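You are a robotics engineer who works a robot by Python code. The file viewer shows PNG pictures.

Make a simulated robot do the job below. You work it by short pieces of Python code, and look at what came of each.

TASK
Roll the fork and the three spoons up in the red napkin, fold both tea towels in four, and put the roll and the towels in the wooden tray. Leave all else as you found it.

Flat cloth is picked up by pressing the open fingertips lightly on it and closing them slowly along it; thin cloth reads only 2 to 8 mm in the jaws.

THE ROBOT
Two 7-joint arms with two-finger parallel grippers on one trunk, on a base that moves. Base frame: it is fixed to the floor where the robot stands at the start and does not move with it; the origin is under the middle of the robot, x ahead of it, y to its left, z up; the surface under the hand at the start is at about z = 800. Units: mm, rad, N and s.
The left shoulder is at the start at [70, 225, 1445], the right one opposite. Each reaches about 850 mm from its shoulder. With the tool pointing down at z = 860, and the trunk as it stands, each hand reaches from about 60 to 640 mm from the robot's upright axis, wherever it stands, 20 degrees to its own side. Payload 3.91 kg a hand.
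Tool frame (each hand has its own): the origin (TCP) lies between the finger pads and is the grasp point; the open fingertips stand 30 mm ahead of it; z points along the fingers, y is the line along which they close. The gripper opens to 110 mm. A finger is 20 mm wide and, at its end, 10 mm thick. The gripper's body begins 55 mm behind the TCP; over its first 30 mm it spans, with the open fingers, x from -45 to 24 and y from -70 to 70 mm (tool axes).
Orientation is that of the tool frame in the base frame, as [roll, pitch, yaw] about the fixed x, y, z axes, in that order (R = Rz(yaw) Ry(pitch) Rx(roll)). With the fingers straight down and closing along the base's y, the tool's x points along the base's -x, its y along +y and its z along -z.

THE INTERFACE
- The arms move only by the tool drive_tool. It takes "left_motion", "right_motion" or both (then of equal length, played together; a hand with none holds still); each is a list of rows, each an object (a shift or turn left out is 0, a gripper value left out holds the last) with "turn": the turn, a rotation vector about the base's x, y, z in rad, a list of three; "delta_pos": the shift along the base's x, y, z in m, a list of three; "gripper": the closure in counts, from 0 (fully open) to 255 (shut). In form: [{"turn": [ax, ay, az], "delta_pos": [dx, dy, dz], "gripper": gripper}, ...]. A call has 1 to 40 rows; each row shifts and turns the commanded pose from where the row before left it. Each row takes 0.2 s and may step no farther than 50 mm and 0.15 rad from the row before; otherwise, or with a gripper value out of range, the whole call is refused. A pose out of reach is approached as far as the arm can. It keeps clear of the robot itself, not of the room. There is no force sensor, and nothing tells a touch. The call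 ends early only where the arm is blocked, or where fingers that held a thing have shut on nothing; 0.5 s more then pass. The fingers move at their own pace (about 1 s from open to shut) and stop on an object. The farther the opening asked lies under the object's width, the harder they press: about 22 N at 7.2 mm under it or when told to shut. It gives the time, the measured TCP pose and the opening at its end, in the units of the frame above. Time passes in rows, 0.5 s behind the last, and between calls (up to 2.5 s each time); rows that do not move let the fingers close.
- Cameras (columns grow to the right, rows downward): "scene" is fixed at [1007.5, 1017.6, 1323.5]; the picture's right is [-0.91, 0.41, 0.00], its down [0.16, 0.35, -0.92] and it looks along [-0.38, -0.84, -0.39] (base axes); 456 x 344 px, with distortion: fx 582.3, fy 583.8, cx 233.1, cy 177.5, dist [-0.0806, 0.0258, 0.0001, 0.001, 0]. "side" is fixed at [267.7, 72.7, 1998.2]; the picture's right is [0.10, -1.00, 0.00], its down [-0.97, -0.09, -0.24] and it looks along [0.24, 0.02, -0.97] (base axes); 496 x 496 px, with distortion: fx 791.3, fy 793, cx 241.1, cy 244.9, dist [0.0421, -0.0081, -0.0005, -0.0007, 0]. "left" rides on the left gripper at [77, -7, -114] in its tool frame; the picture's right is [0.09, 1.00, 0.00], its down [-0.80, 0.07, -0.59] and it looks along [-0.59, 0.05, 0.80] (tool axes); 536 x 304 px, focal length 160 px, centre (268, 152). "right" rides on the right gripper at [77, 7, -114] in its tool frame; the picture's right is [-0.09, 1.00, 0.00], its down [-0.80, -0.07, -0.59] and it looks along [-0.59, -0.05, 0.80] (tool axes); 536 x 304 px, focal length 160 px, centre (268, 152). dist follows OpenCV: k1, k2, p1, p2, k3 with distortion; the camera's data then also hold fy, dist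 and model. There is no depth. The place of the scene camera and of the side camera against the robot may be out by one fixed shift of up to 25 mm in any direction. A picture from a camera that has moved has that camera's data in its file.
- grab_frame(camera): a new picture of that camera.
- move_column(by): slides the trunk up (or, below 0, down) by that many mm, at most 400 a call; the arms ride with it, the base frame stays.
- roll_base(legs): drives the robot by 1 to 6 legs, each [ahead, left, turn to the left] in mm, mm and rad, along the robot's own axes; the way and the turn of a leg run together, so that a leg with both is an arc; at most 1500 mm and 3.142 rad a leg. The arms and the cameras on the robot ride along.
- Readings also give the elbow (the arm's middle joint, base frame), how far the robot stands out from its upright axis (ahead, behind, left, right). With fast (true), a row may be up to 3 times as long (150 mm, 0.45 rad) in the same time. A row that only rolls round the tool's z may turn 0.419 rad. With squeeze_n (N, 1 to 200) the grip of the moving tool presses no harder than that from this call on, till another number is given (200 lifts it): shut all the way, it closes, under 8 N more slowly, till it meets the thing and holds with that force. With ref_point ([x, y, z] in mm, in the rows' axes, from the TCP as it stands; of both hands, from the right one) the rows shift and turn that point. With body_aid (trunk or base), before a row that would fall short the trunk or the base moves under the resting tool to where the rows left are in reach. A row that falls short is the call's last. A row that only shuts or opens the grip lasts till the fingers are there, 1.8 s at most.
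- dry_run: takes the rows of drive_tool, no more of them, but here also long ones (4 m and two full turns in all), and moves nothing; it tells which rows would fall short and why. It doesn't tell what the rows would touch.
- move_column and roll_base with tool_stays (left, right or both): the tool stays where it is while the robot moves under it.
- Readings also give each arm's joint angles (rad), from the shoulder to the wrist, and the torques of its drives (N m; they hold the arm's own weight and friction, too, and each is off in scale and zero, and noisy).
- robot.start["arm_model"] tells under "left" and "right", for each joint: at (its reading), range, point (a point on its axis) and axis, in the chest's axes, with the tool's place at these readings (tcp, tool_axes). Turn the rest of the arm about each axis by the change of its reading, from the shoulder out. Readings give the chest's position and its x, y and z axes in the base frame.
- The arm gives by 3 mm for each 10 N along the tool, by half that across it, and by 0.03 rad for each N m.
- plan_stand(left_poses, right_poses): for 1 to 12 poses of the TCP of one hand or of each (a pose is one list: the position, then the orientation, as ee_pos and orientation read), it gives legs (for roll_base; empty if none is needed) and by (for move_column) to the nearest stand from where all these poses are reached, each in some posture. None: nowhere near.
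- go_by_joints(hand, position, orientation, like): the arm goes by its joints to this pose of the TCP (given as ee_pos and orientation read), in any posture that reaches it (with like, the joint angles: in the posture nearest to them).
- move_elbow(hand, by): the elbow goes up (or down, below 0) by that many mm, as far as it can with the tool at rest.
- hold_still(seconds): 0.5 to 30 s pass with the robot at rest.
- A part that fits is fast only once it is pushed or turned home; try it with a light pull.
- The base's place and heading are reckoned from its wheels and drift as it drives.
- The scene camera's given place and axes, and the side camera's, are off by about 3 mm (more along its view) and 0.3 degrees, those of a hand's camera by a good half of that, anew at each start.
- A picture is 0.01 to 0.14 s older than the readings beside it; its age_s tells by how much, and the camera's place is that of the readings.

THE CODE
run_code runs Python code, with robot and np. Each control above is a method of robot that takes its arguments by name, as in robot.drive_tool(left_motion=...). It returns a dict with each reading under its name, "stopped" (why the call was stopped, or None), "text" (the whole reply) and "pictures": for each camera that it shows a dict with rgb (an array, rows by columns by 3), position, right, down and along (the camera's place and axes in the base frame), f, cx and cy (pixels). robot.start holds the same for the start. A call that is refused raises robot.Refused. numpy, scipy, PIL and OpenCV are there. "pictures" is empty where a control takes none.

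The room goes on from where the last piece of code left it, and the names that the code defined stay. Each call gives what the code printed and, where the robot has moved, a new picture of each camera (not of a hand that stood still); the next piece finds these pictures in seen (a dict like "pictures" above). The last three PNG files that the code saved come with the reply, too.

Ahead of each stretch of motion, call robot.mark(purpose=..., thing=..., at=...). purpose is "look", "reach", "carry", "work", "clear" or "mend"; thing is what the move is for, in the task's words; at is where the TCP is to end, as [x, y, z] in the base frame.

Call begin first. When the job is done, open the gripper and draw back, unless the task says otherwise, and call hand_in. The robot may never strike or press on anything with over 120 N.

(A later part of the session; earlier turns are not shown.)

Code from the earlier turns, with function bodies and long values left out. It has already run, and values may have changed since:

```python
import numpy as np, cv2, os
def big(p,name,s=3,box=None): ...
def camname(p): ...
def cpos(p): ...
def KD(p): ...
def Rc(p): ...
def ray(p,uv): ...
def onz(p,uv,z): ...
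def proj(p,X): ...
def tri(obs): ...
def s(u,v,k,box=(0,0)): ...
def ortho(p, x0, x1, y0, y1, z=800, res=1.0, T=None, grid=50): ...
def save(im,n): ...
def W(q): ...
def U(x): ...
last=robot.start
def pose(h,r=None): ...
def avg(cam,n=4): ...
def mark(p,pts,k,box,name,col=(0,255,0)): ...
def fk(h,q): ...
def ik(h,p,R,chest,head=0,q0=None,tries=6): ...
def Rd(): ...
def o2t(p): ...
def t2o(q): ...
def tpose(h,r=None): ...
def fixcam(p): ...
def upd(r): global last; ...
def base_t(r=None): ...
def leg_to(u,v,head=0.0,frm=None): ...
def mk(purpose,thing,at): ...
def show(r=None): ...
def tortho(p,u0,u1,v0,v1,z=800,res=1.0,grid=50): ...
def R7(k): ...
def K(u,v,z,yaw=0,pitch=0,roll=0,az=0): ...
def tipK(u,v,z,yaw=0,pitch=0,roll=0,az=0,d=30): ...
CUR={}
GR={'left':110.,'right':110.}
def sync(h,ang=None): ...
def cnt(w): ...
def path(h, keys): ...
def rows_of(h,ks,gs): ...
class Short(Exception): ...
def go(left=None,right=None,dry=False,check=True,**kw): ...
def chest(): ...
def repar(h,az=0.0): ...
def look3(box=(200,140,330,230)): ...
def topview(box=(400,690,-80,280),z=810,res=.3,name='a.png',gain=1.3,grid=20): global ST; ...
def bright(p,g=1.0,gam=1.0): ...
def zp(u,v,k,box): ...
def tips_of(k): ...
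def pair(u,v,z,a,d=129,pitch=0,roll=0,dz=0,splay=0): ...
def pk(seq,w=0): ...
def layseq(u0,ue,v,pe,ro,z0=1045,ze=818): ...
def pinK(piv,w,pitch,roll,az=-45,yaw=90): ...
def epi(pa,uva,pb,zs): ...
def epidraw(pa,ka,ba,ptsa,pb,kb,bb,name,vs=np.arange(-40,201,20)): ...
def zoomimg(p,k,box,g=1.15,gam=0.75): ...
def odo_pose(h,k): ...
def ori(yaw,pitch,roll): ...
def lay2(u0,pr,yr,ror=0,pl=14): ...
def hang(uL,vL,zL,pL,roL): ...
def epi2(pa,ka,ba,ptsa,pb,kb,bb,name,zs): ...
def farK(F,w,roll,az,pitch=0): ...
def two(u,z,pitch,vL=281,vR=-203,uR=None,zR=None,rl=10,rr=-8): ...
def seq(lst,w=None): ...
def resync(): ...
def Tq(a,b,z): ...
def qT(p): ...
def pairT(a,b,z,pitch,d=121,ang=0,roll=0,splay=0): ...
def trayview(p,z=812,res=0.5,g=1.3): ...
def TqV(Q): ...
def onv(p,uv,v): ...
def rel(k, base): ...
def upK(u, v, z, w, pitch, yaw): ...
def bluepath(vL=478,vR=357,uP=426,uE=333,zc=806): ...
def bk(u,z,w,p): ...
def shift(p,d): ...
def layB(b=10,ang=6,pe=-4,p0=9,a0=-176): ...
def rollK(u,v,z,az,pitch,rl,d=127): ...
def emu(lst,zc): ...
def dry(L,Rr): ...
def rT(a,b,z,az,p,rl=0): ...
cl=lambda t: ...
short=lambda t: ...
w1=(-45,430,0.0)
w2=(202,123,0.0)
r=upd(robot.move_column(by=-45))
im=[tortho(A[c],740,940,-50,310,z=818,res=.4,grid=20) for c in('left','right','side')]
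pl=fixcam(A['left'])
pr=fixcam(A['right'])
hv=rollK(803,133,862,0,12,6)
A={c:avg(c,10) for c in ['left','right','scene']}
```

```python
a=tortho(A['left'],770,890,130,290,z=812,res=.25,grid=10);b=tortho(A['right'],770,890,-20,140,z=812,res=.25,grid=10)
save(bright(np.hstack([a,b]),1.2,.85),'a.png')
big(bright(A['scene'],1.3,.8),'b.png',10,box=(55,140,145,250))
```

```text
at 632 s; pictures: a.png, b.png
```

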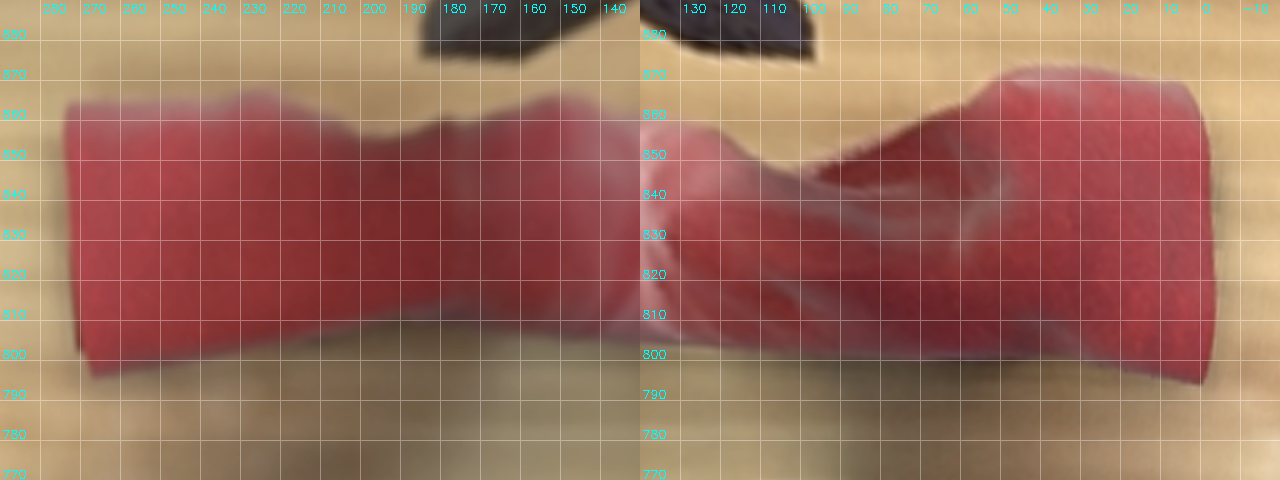

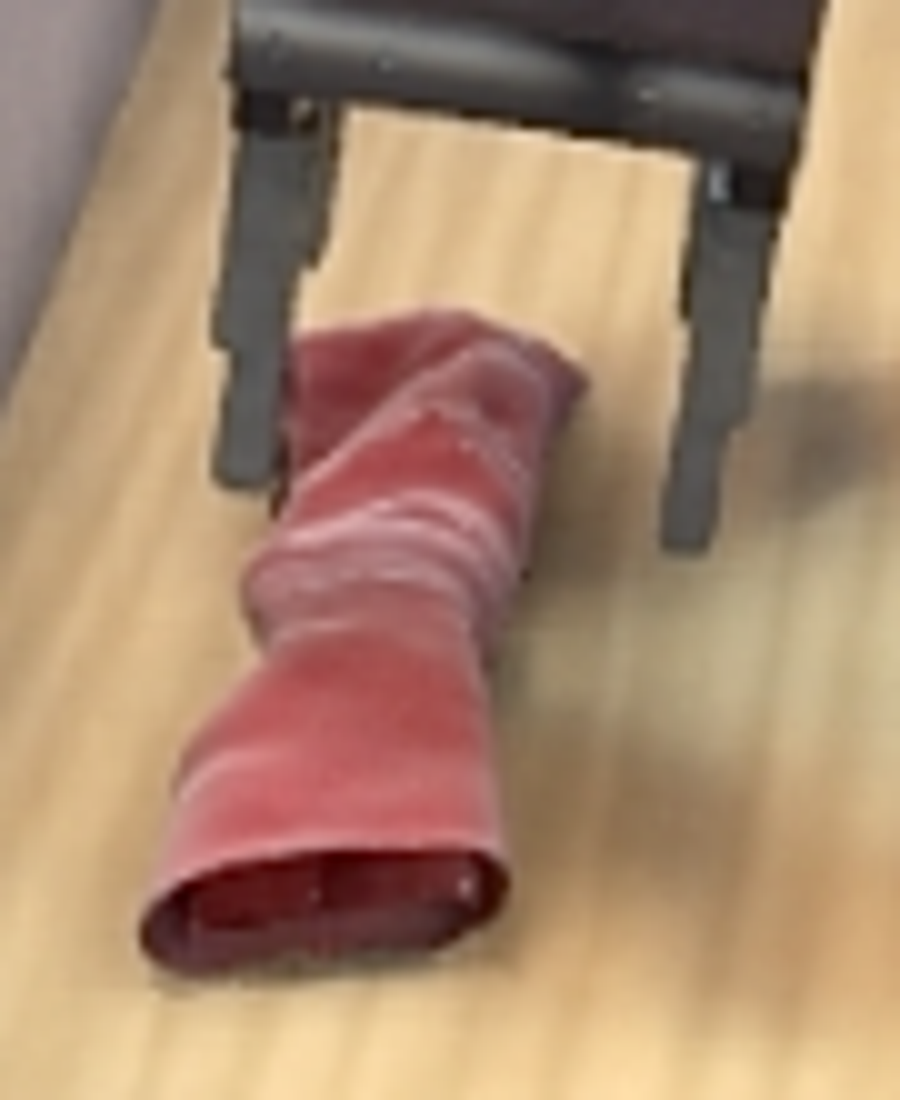

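```python
kl=tipK(833,196,805,-90,2,8);kr=tipK(828,70,806,90,2,8)
kl1=tipK(830,196,838,-90,4,8);kr1=tipK(826,70,840,90,4,8)
go([(4,kl1),(5,kl)],[(4,kr1),(5,kr)])
print([tips_of(np.r_[tpose(h)[0],CUR[h][3:]]).round(1) for h in ('left','right')])
A={c:avg(c,6) for c in ['left','right','scene']}
big(np.hstack([bright(A['left'],1.3,.8)[30:175,190:360],bright(A['right'],1.1,.8)[30:175,180:350]]),'a.png',4)
big(bright(A['scene'],1.3,.8),'b.png',8,box=(45,140,145,250))
```

```text
left at [834.2 191.1 832.5] err [ 2.2 -0.8 -2.2] rot [ 0.   0.  -0.1] w 76.2 q [ 0.89 -0.21 -0.43  0.29 -0.17 -1.2  -0.99] tq [18.22, -3.77, 0.45, 5.73, 0.27, 0.09, -0.14]
right at [828.5  67.  833.8] err [ 1.5  1.1 -1.9] rot [ 0.2 -0.2 -0.3] w 76.2 q [ 0.66 -0.16 -0.1   0.66 -0.22 -1.26 -1.16] tq [16.86, -3.54, -0.09, 11.51, -0.11, 0.08, -0.1]
[array([835.2, 195.2, 802.8]), array([829.5,  71.1, 804.1])]
at 635 s; pictures: scene, right, left, side, a.png, b.png
```

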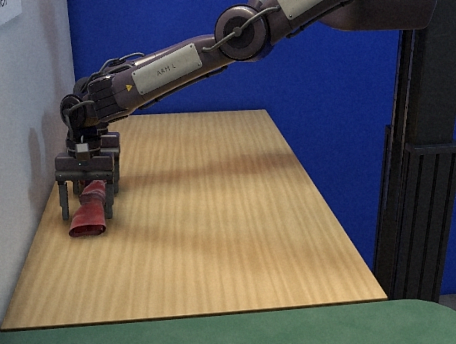

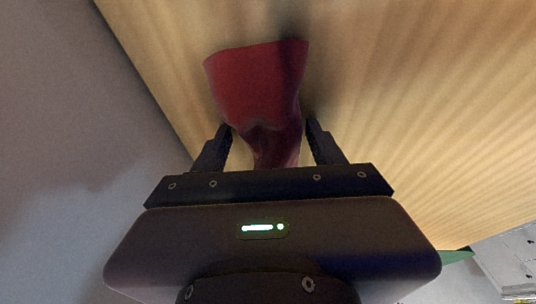

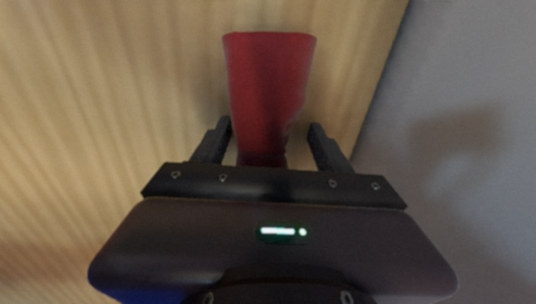

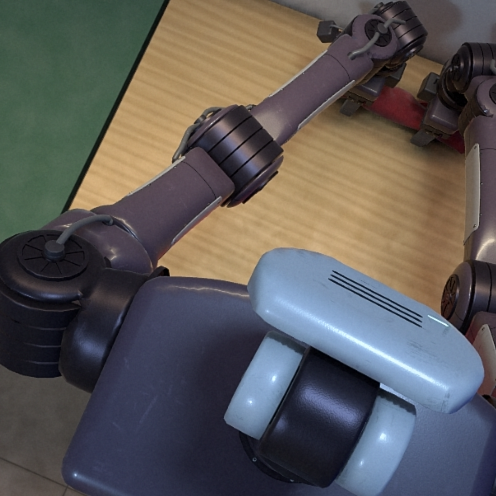

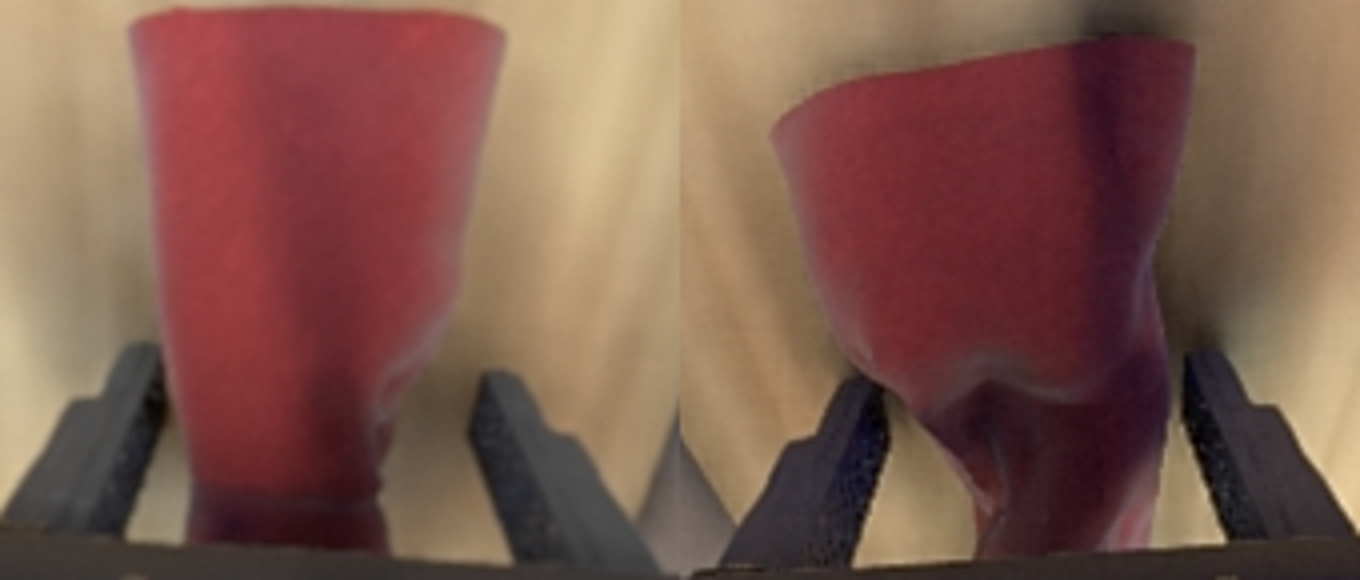

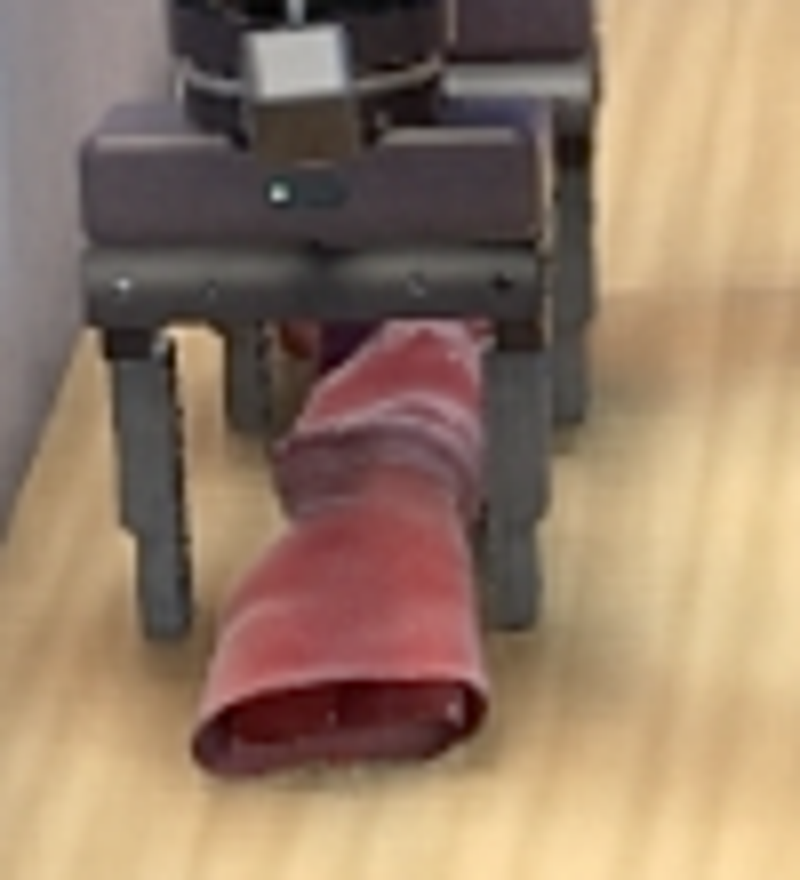

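```python
kl=tipK(827,196,804.6,-90,2,8);kr=tipK(820,70,804.6,90,2,8)
go([(5,kl,(34,)),(1,None)],[(5,kr,(30,)),(1,None)],squeeze_n=8)
A={c:avg(c,6) for c in ['left','right','scene']}
big(np.hstack([bright(A['left'],1.3,.8)[20:175,190:360],bright(A['right'],1.1,.8)[20:175,180:350]]),'a.png',4)
big(bright(A['scene'],1.3,.8),'b.png',8,box=(45,140,145,250))
```

```text
left at [827.6 191.  831.8] err [ 1.6 -0.8 -2.5] rot [0.2 0.1 0. ] w 42.5 q [ 0.83 -0.18 -0.45  0.41 -0.21 -1.25 -0.95] tq [18.43, -3.56, 0.89, 6.21, 0.28, -0.12, -0.09]
right at [820.7  67.  832.5] err [ 1.8  1.1 -1.8] rot [-0.2  0.2 -0.3] w 30.3 q [ 0.63 -0.16 -0.11  0.71 -0.23 -1.29 -1.15] tq [16.25, -2.79, 0.11, 10.85, -0.02, -0.17, -0.1]
at 639 s; pictures: scene, right, left, side, a.png, b.png
```

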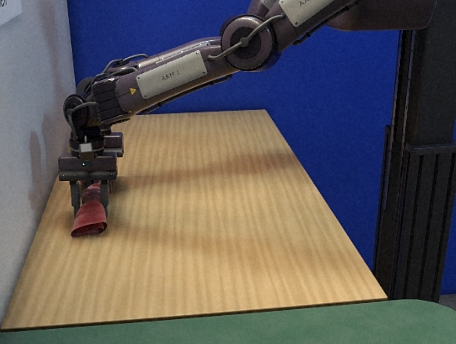

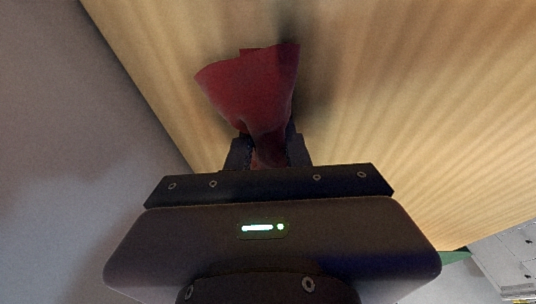

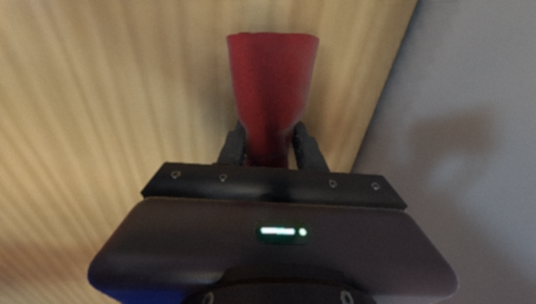

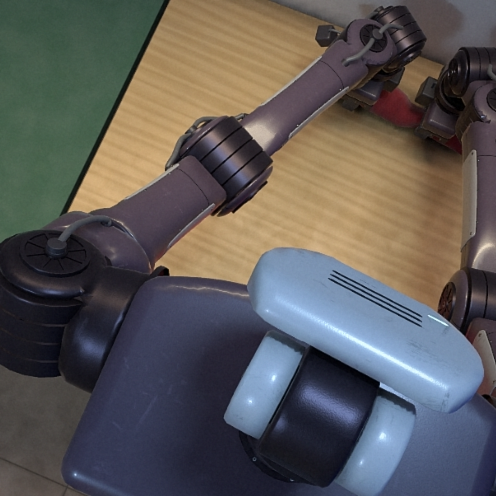

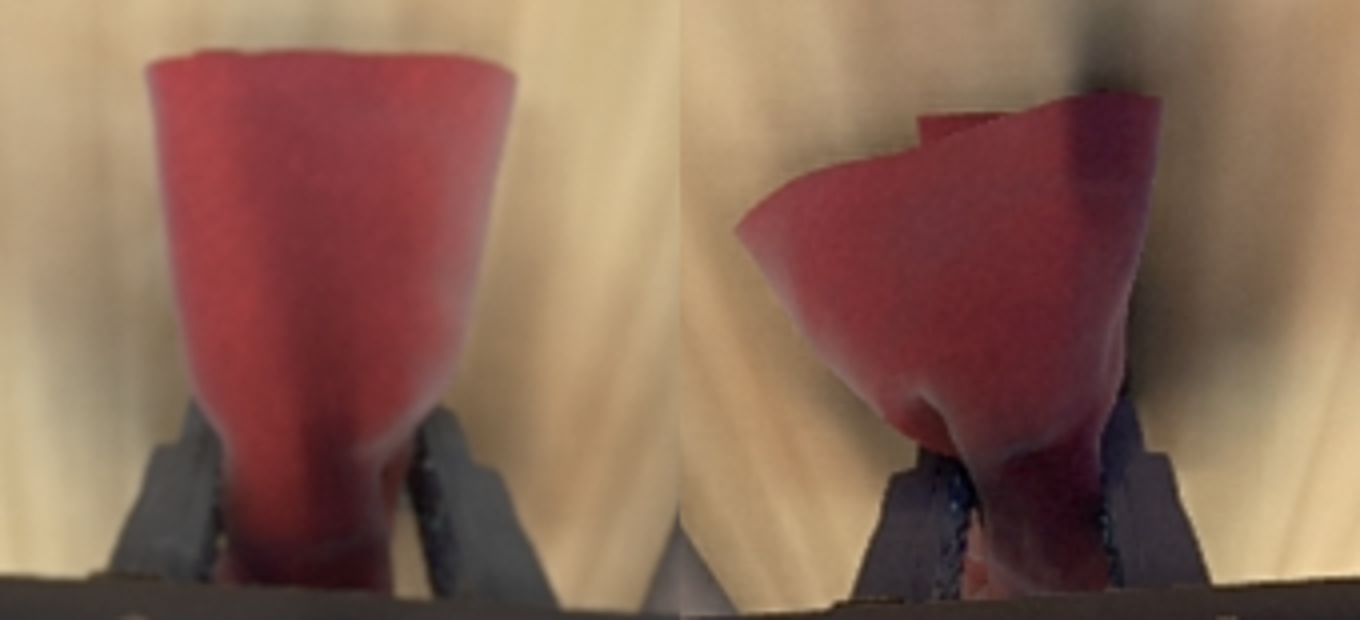

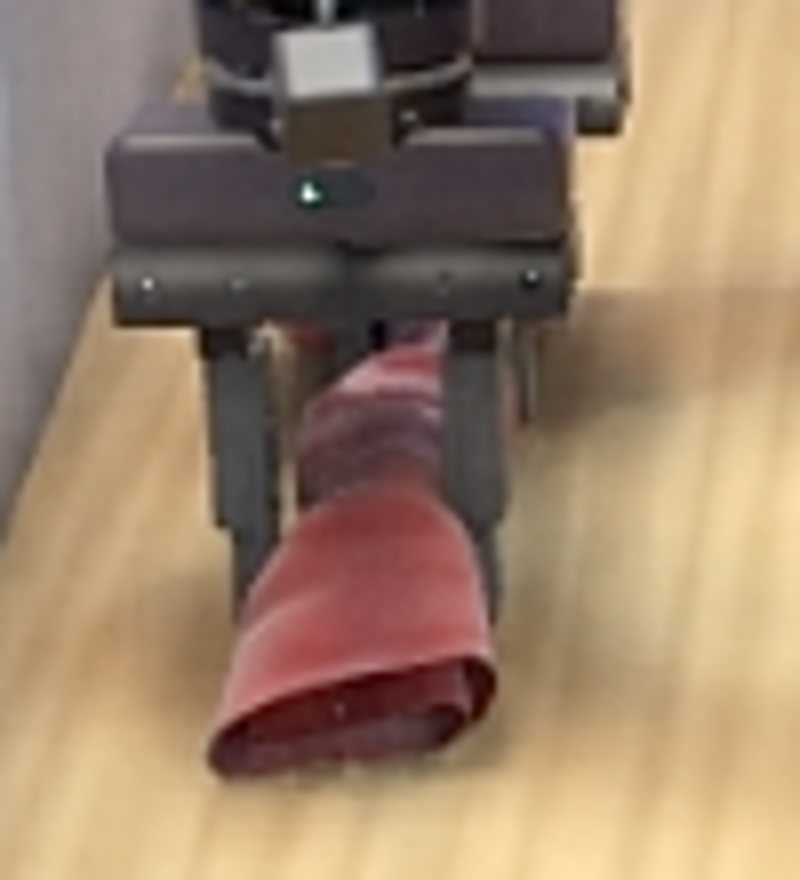

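```python
kr=tipK(819,70,804.6,90,2,8)
go([(3,None,(0,)),(1,None)],[(3,kr,(0,)),(1,None)],squeeze_n=8)
A={c:avg(c,6) for c in ['left','right','scene']}
big(np.hstack([bright(A['left'],1.3,.8)[20:175,190:360],bright(A['right'],1.1,.8)[20:175,180:350]]),'a.png',4)
big(bright(A['scene'],1.3,.8),'b.png',8,box=(45,140,145,250))
```

```text
left at [827.3 191.2 832.3] err [ 1.4 -0.6 -2. ] rot [ 0.  0. -0.] w 36.3 q [ 0.82 -0.18 -0.45  0.43 -0.22 -1.25 -0.95] tq [17.91, -4.26, 0.72, 6.39, 0.27, -0.04, -0.06]
right at [820.2  67.4 833.7] err [ 2.2  1.6 -0.6] rot [-0.2  0.  -0.2] w 28.1 q [ 0.62 -0.16 -0.11  0.72 -0.23 -1.29 -1.14] tq [15.72, -3.25, -0.2, 10.65, -0.11, -0.01, -0.1]
at 642 s; pictures: scene, left, side, a.png, b.png
```

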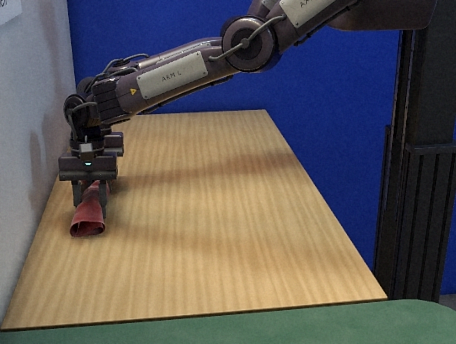

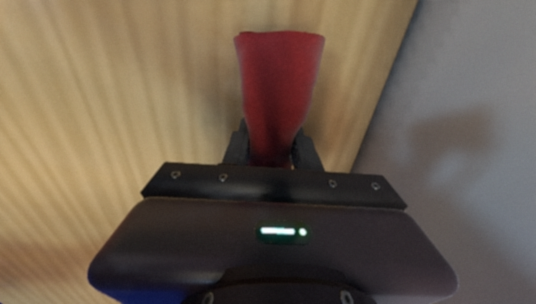

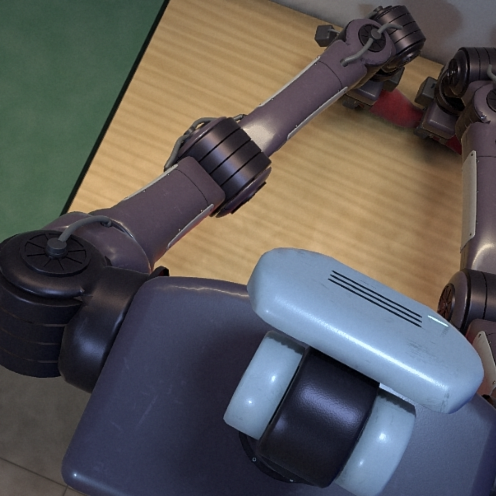

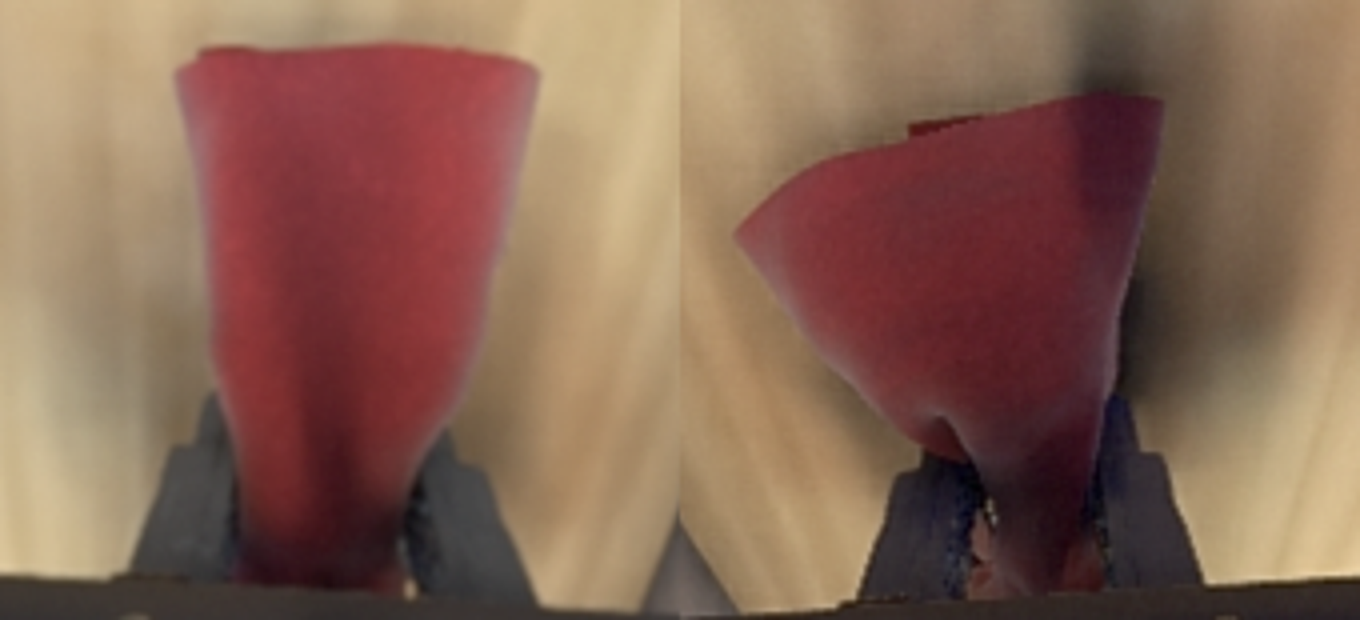

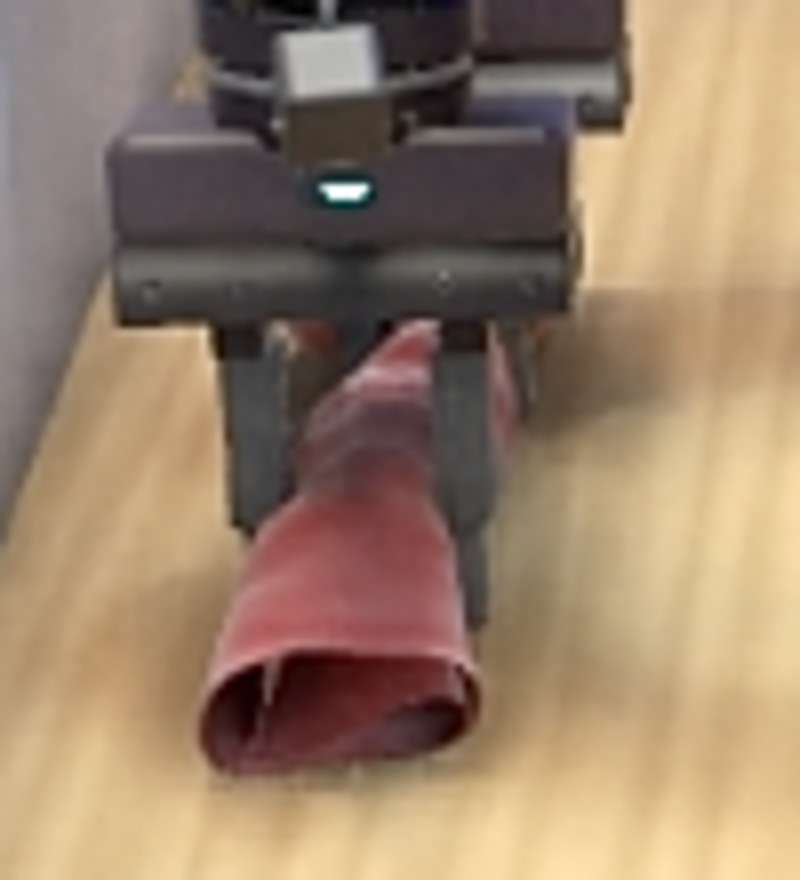

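```python
mk('carry','the roll',rT(0,-118,812,-90,24,8)[1][:3])
go([(6,tipK(824,196,830,-90,6,8))],[(6,tipK(816,70,830,90,6,8))])
A={c:avg(c,6) for c in ['left','right','scene']}
big(np.hstack([bright(A['left'],1.3,.8)[20:175,190:360],bright(A['right'],1.1,.8)[20:175,180:350]]),'a.png',4)
big(bright(A['scene'],1.3,.8),'b.png',8,box=(45,130,145,250))
```

```text
left at [820.  192.4 858.5] err [-0.9  0.5 -1. ] rot [-0.2  0.  -0.1] w 34.8 q [ 0.66 -0.09 -0.48  0.8  -0.27 -1.38 -0.88] tq [16.96, -3.17, 1.69, 6.93, 0.21, -0.11, -0.07]
right at [813.9  67.2 858. ] err [ 1.   1.4 -1.5] rot [ 0.   0.  -0.1] w 26.6 q [ 0.51 -0.14 -0.14  0.97 -0.25 -1.35 -1.11] tq [15.92, -3.14, -0.08, 11.99, -0.03, 0.11, -0.11]
at 645 s; pictures: scene, right, left, side, a.png, b.png
```

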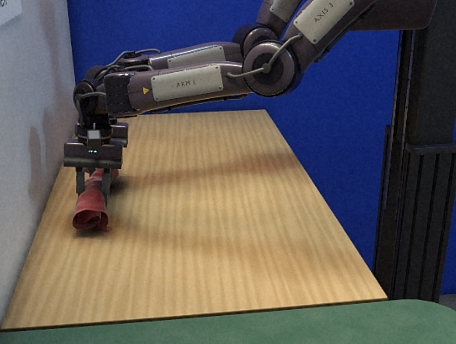

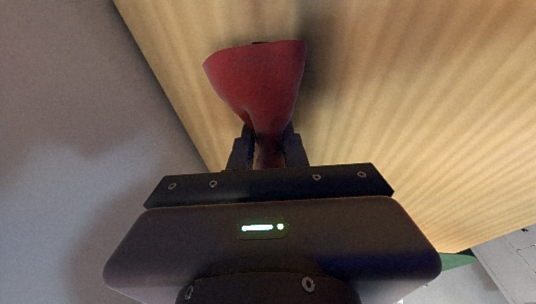

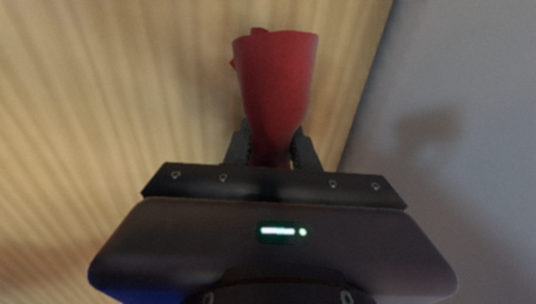

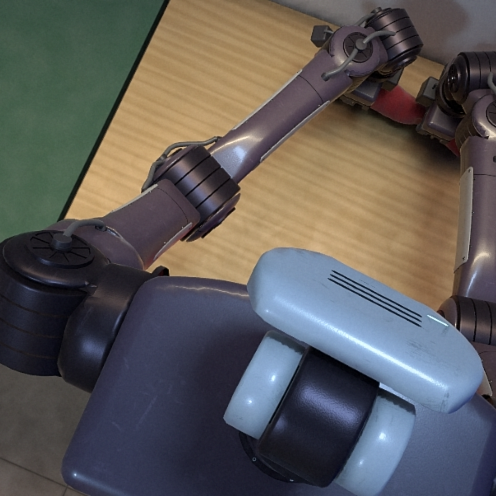

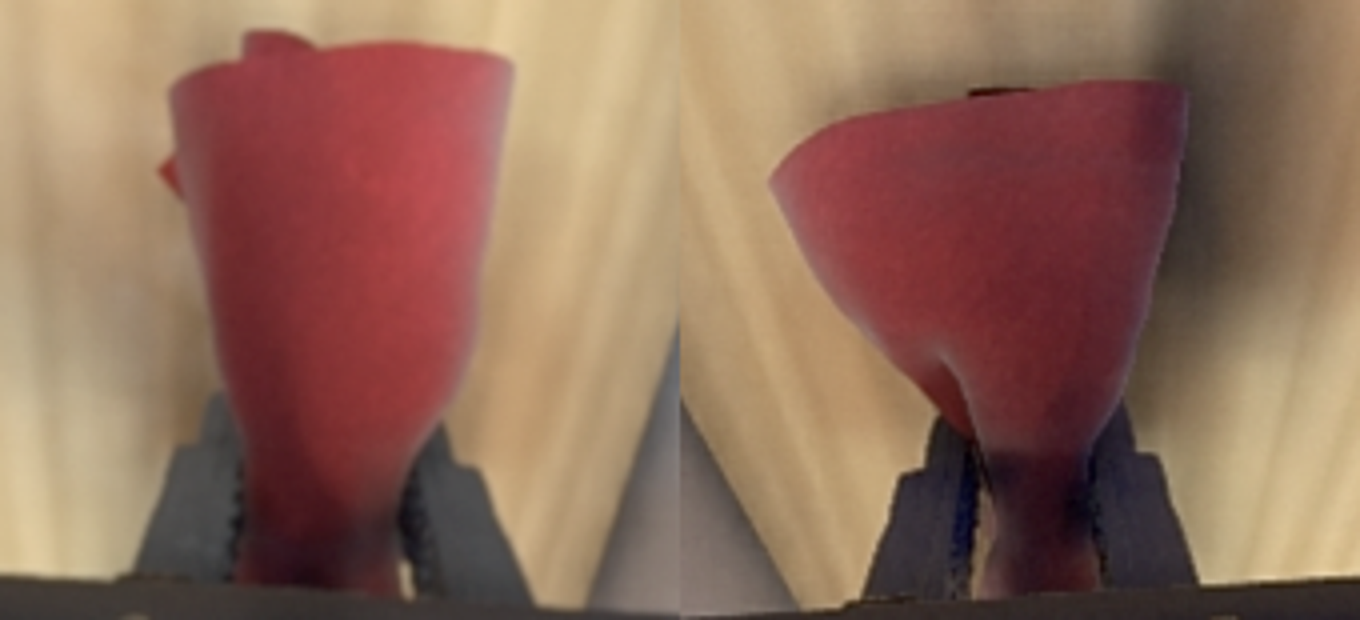

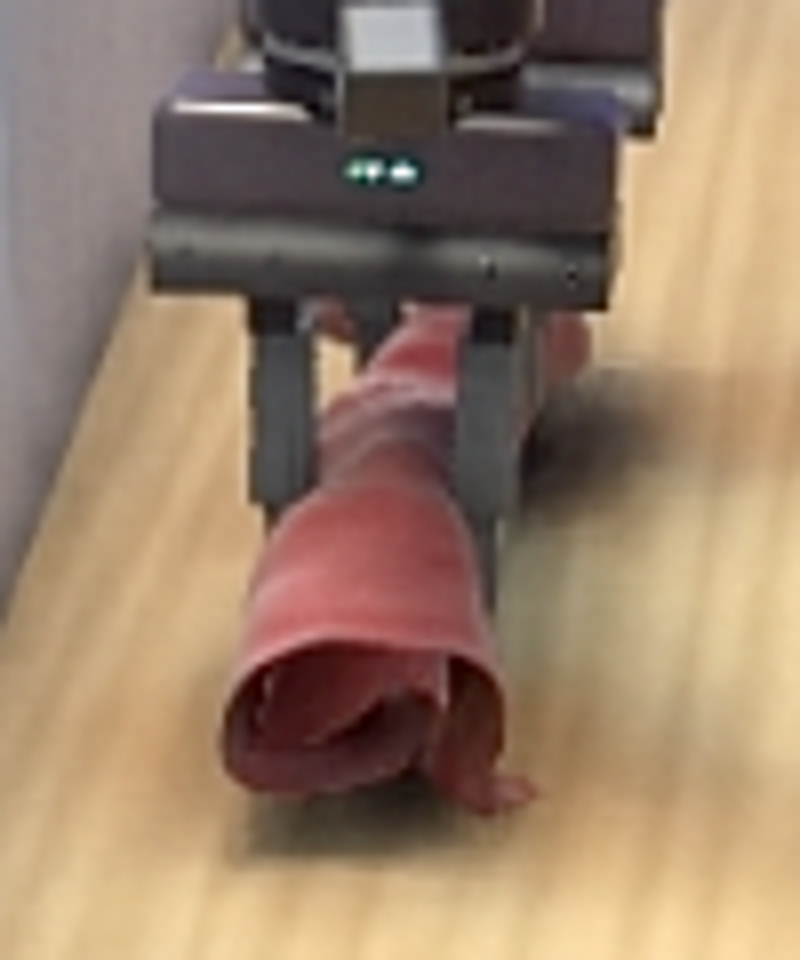

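```python
def rk(u,v,z,az,p,rl=8):
    # the roll as gripped: the right hand sits 8 mm nearer than the left
    c,s_=np.cos(np.radians(az)),np.sin(np.radians(az));o=[]
    for (du,dv),yw in (((4,63),-90),((-4,-63),90)):
        dz=du*np.sin(np.radians(p-2));du=du*np.cos(np.radians(p-2))
        o.append(tipK(u+du*c-dv*s_,v+du*s_+dv*c,z+dz,yw,p,rl,az))
    return tuple(o)
go(*seq([(5,rk(795,133,870,0,18)),(6,rk(735,128,905,0,30))]))
A={c:avg(c,6) for c in ['left','right','scene']}
big(np.hstack([bright(A['left'],1.3,.8)[20:175,190:360],bright(A['right'],1.1,.8)[20:175,180:350]]),'a.png',4)
big(bright(A['scene'],1.3,.8),'b.png',8,box=(80,90,190,220))
```

```text
STOPPED: stopped in row 5 (left hand): the held thing left the tool; the commanded pose is now the measured one
left at [795.9 192.8 892.4] err [ 72.3   5.4 -40.2] rot [ 0.1 13.8  2. ] w 16.6 q [ 0.48  0.05 -0.59  1.22 -0.26 -1.42 -0.8 ] tq [14.98, -3.8, 2.33, 6.84, 0.37, 0.22, -0.11]
right at [790.2  67.3 889.1] err [ 73.7   6.  -39.8] rot [-0.2 14.1  1.9] w 11.5 q [ 0.3  -0.08 -0.25  1.33 -0.23 -1.33 -1.05] tq [13.39, -3.95, 0.25, 11.67, 0.08, 0.2, -0.09]
time_s: 646.3
left_ee_pos: [817.0, -38.2, 892.4]
left_orientation: [2.862, -0.141, 1.281]
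left_gripper_width: 16.6
left_joint angles: [0.482, 0.049, -0.592, 1.22, -0.255, -1.424, -0.801]
left_joint torques: [14.98, -3.8, 2.33, 6.84, 0.37, 0.22, -0.11]
left_elbow: [516.0, 221.0, 1088.0]
right_ee_pos: [775.7, -156.8, 889.1]
right_orientation: [-2.866, 0.136, -1.861]
right_gripper_width: 11.5
right_joint angles: [0.304, -0.077, -0.25, 1.33, -0.229, -1.33, -1.047]
right_joint torques: [13.39, -3.95, 0.25, 11.67, 0.08, 0.2, -0.09]
right_elbow: [356.0, -176.0, 1067.0]
left joints allow a turn about the tool's z of: [4.363, -2.094]
right joints allow a turn about the tool's z of: [0.524, -2.793]
trunk travel left (down, up): [-841.0, 99.0]
robot x, y, heading: [241.4, 60.3, -0.28]
stands out: [620.0, 260.0, 300.0, 280.0]
chest position: [244.1, 60.4, 1345.9]
chest axes: [[0.9619, -0.2733, -0.0043], [0.2733, 0.9619, 0.0], [0.0042, -0.0012, 1.0]]
stopped in row 5 (left hand): the held thing left the tool; the commanded pose is now the measured one
Traceback (most recent call last):
  File "code246", line 8, in <module>
    go(*seq([(5,rk(795,133,870,0,18)),(6,rk(735,128,905,0,30))]))
    ~~^^^^^^^^^^^^^^^^^^^^^^^^^^^^^^^^^^^^^^^^^^^^^^^^^^^^^^^^^^^
  File "code18", line 28, in go
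    if bad: print(r['text']);raise Short('call ended early')
                             ^^^^^^^^^^^^^^^^^^^^^^^^^^^^^^^
Short: call ended early
at 646 s; pictures: scene, right, left, side
```

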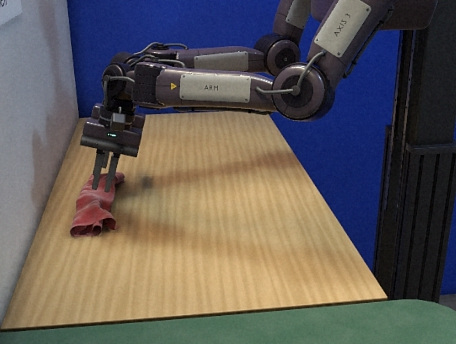

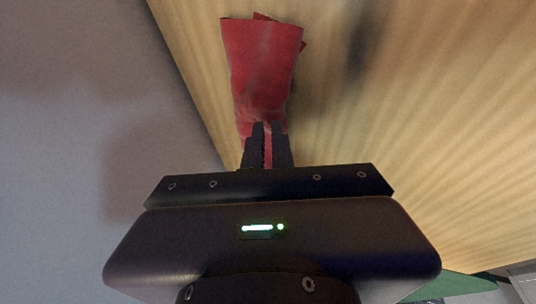

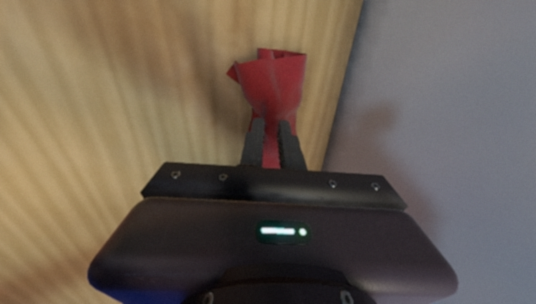

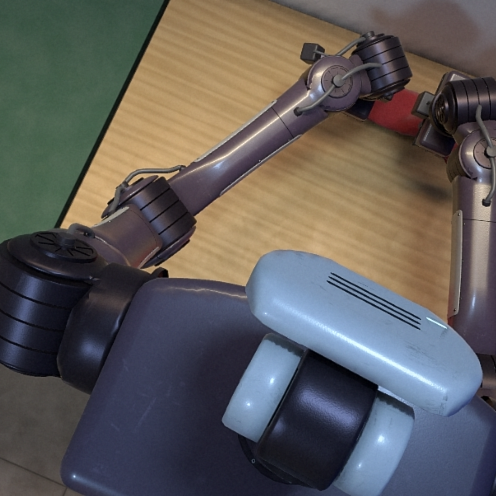

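```python
for h in('left','right'):
    sync(h,[CUR[h][3],16,8,0]);repar(h,0.0);print(h,CUR[h].round(1),tips_of(CUR[h]).round(1))
A={c:avg(c,10) for c in ['left','right','scene','side']}
big(bright(A['left'],1.3,.8),'a.png',7,box=(200,30,350,175));big(bright(A['right'],1.1,.8),'b.png',6,box=(190,0,350,175))
big(bright(A['scene'],1.3,.8),'c.png',11,box=(55,160,145,250))
```

```text
left [795.9 192.8 892.4 -90.   16.    8.1   0. ] [804.1 196.9 863.9]
right [790.2  67.3 889.1  90.   15.8   7.8   0. ] [798.3  71.3 860.5]
at 647 s; pictures: a.png, b.png, c.png
```

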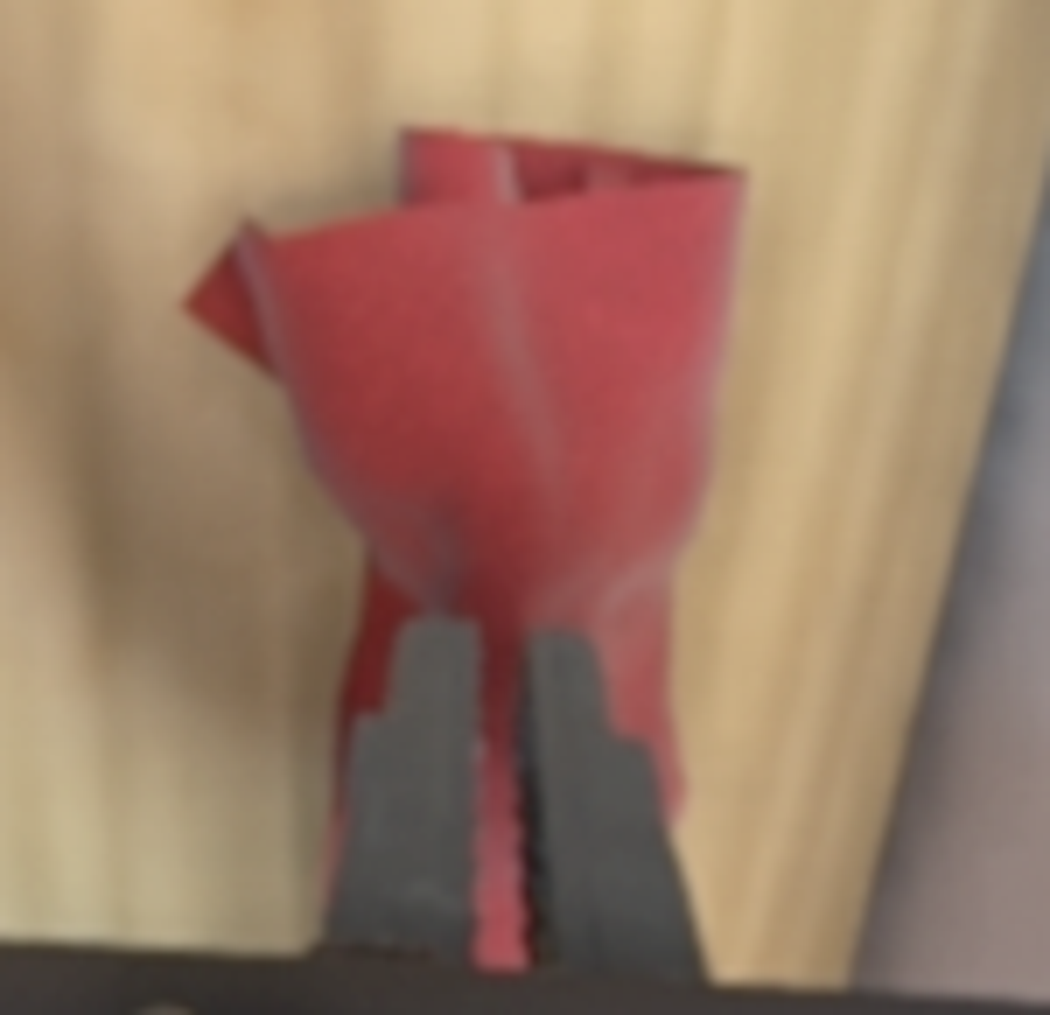

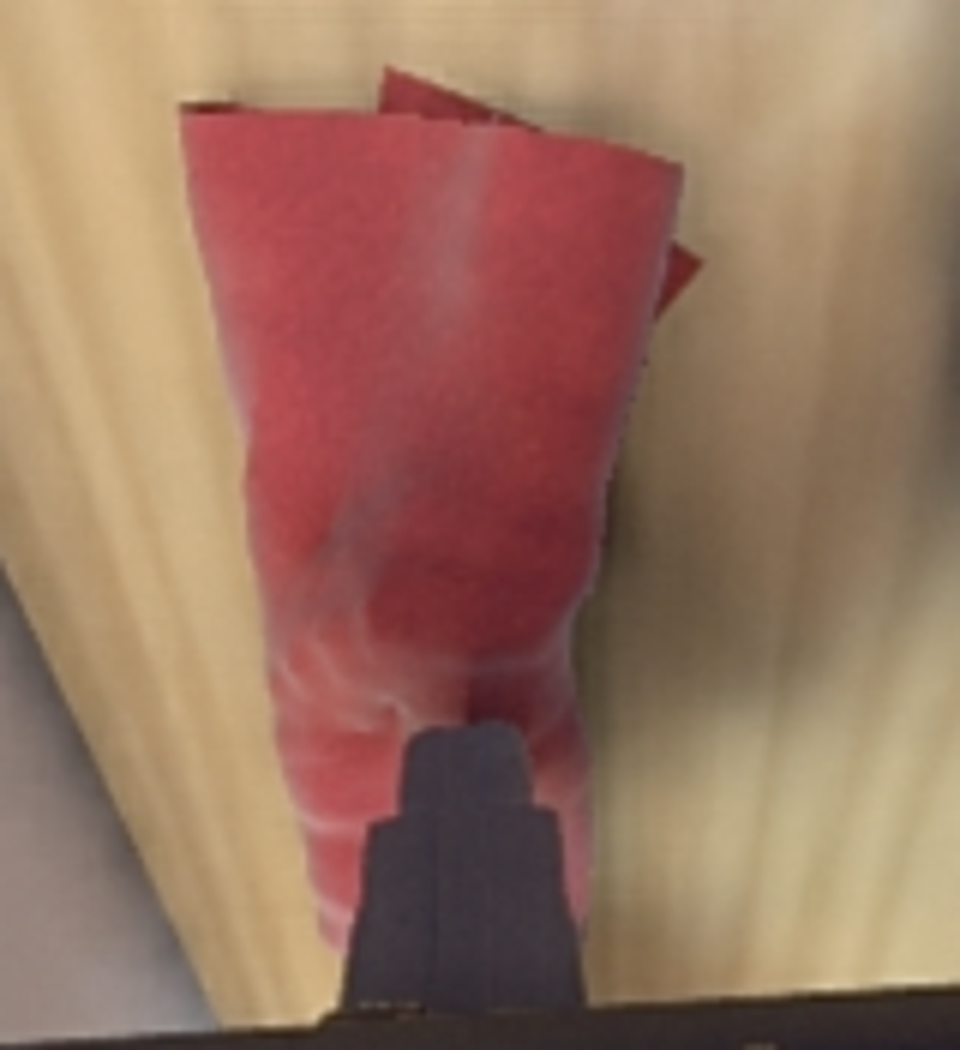

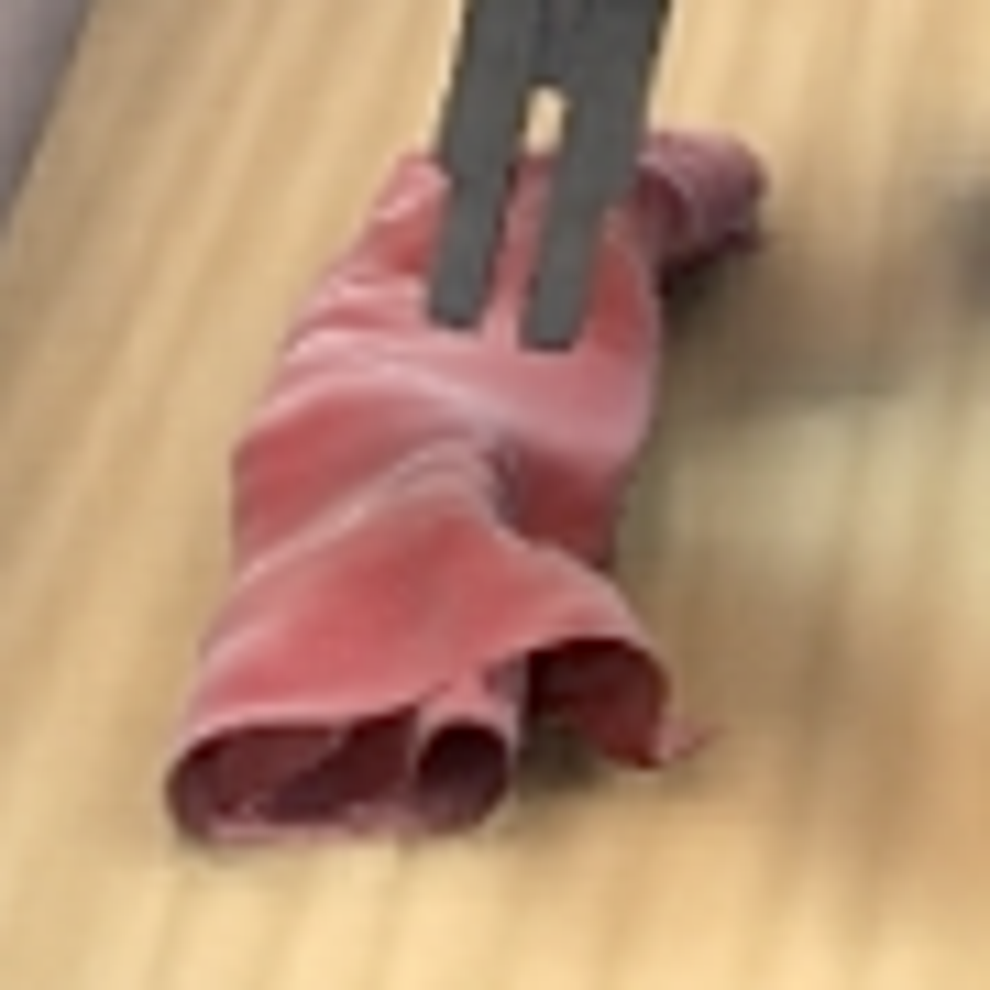

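```python
a=tortho(A['left'],750,890,120,290,z=812,res=.25,grid=10);b=tortho(A['right'],750,890,-20,150,z=812,res=.25,grid=10)
save(bright(np.hstack([a,b]),1.2,.85),'a.png')
big(bright(A['side'],1.4,.8),'b.png',7,box=(330,50,496,170))
print(last['left_gripper_width'],last['right_gripper_width'],GR)
```

```text
16.6 11.5 {'left': 0, 'right': 0}
at 647 s; pictures: a.png, b.png
```

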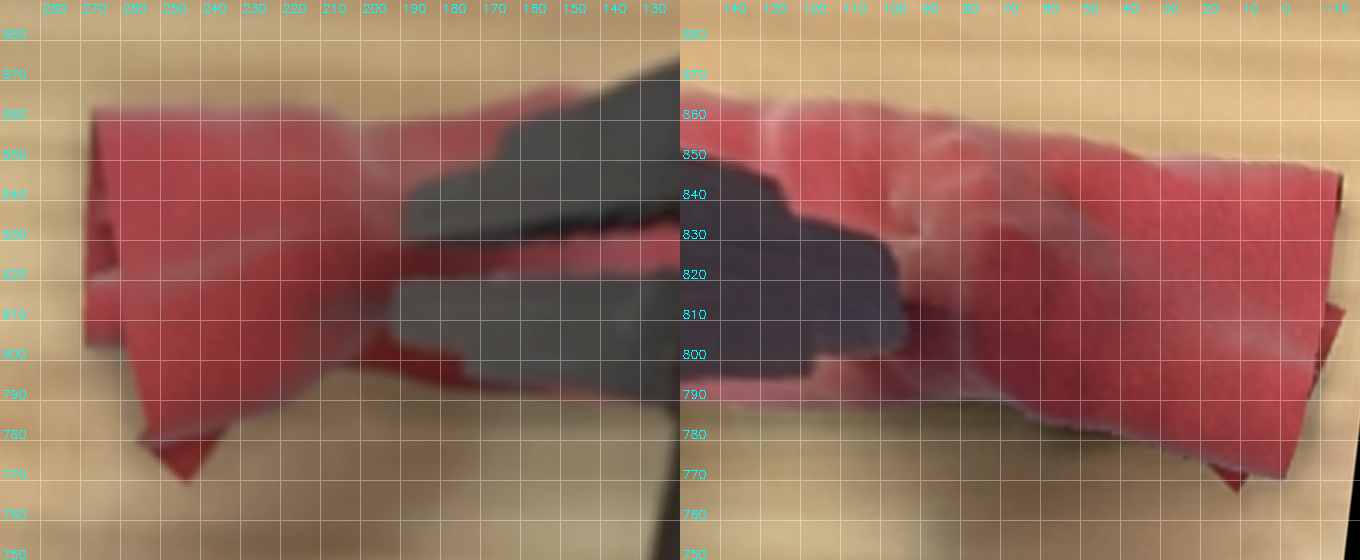

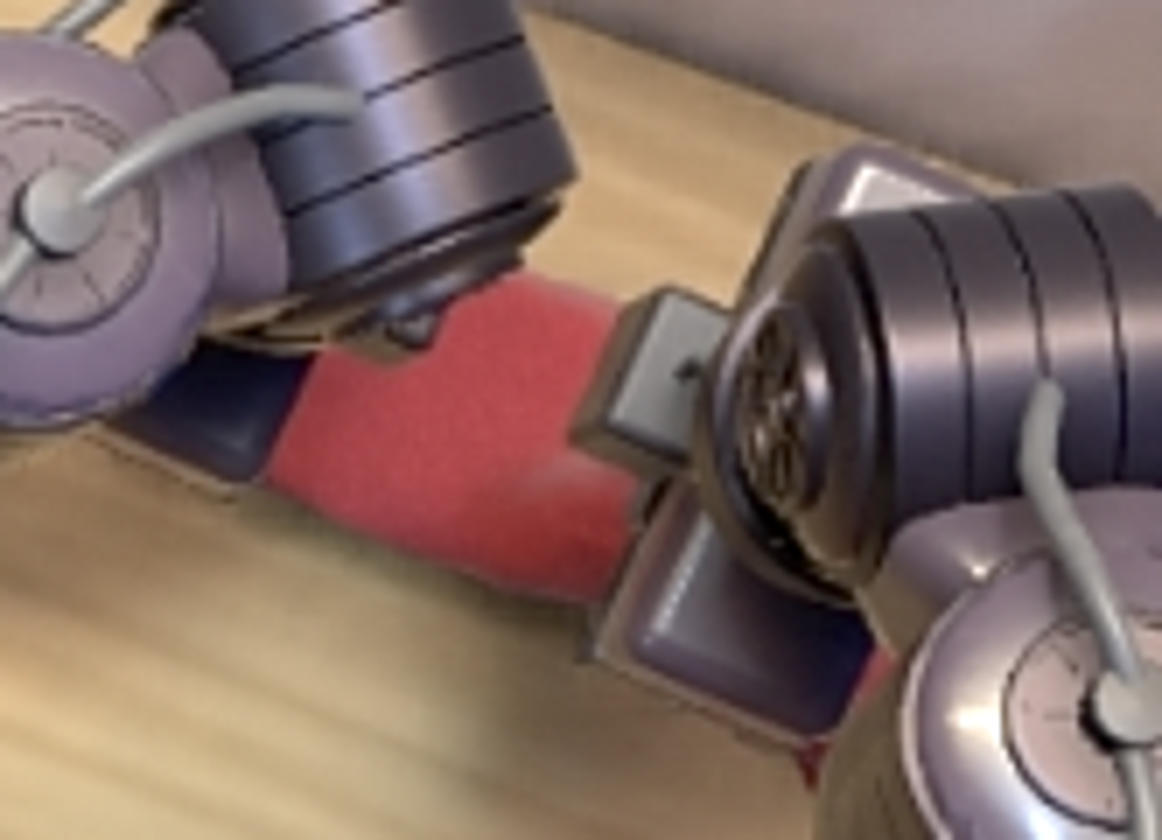

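```python
mk('mend','the roll',tipK(823,70,804,90,2,8)[:3])
kl1=tipK(818,196,860,-90,8,8);kr1=tipK(812,70,860,90,8,8)
kl2=tipK(826,196,838,-90,3,8);kr2=tipK(821,70,838,90,3,8)
kl=tipK(826,196,804.6,-90,1,8);kr=tipK(821,70,804.4,90,1,8)
go([(5,kl1,90),(3,kl2),(5,kl)],[(5,kr1,90),(3,kr2),(5,kr)],squeeze_n=14)
print([tips_of(np.r_[tpose(h)[0],CUR[h][3:]]).round(1) for h in ('left','right')])
A={c:avg(c,6) for c in ['left','right','scene']}
big(np.hstack([bright(A['left'],1.3,.8)[20:175,190:360],bright(A['right'],1.1,.8)[20:175,180:350]]),'a.png',4)
big(bright(A['scene'],1.3,.8),'b.png',8,box=(45,140,145,250))
```

```text
left at [826.1 191.7 834.4] err [ 0.7 -0.1  0.1] rot [ 0.2 -0.2 -0. ] w 90.3 q [ 0.82 -0.18 -0.44  0.42 -0.22 -1.27 -0.94] tq [17.93, -3.61, 0.76, 6.32, 0.11, -0.09, -0.04]
right at [821.5  66.2 833.4] err [ 1.   0.4 -0.7] rot [ 0.  -0.1 -0. ] w 90.7 q [ 0.65 -0.16 -0.1   0.69 -0.25 -1.29 -1.14] tq [16.42, -3.34, -0.07, 11.24, -0.11, 0.05, -0.05]
[array([826.7, 195.9, 804.7]), array([822. ,  70.4, 803.7])]
at 651 s; pictures: scene, right, left, side, a.png, b.png
```

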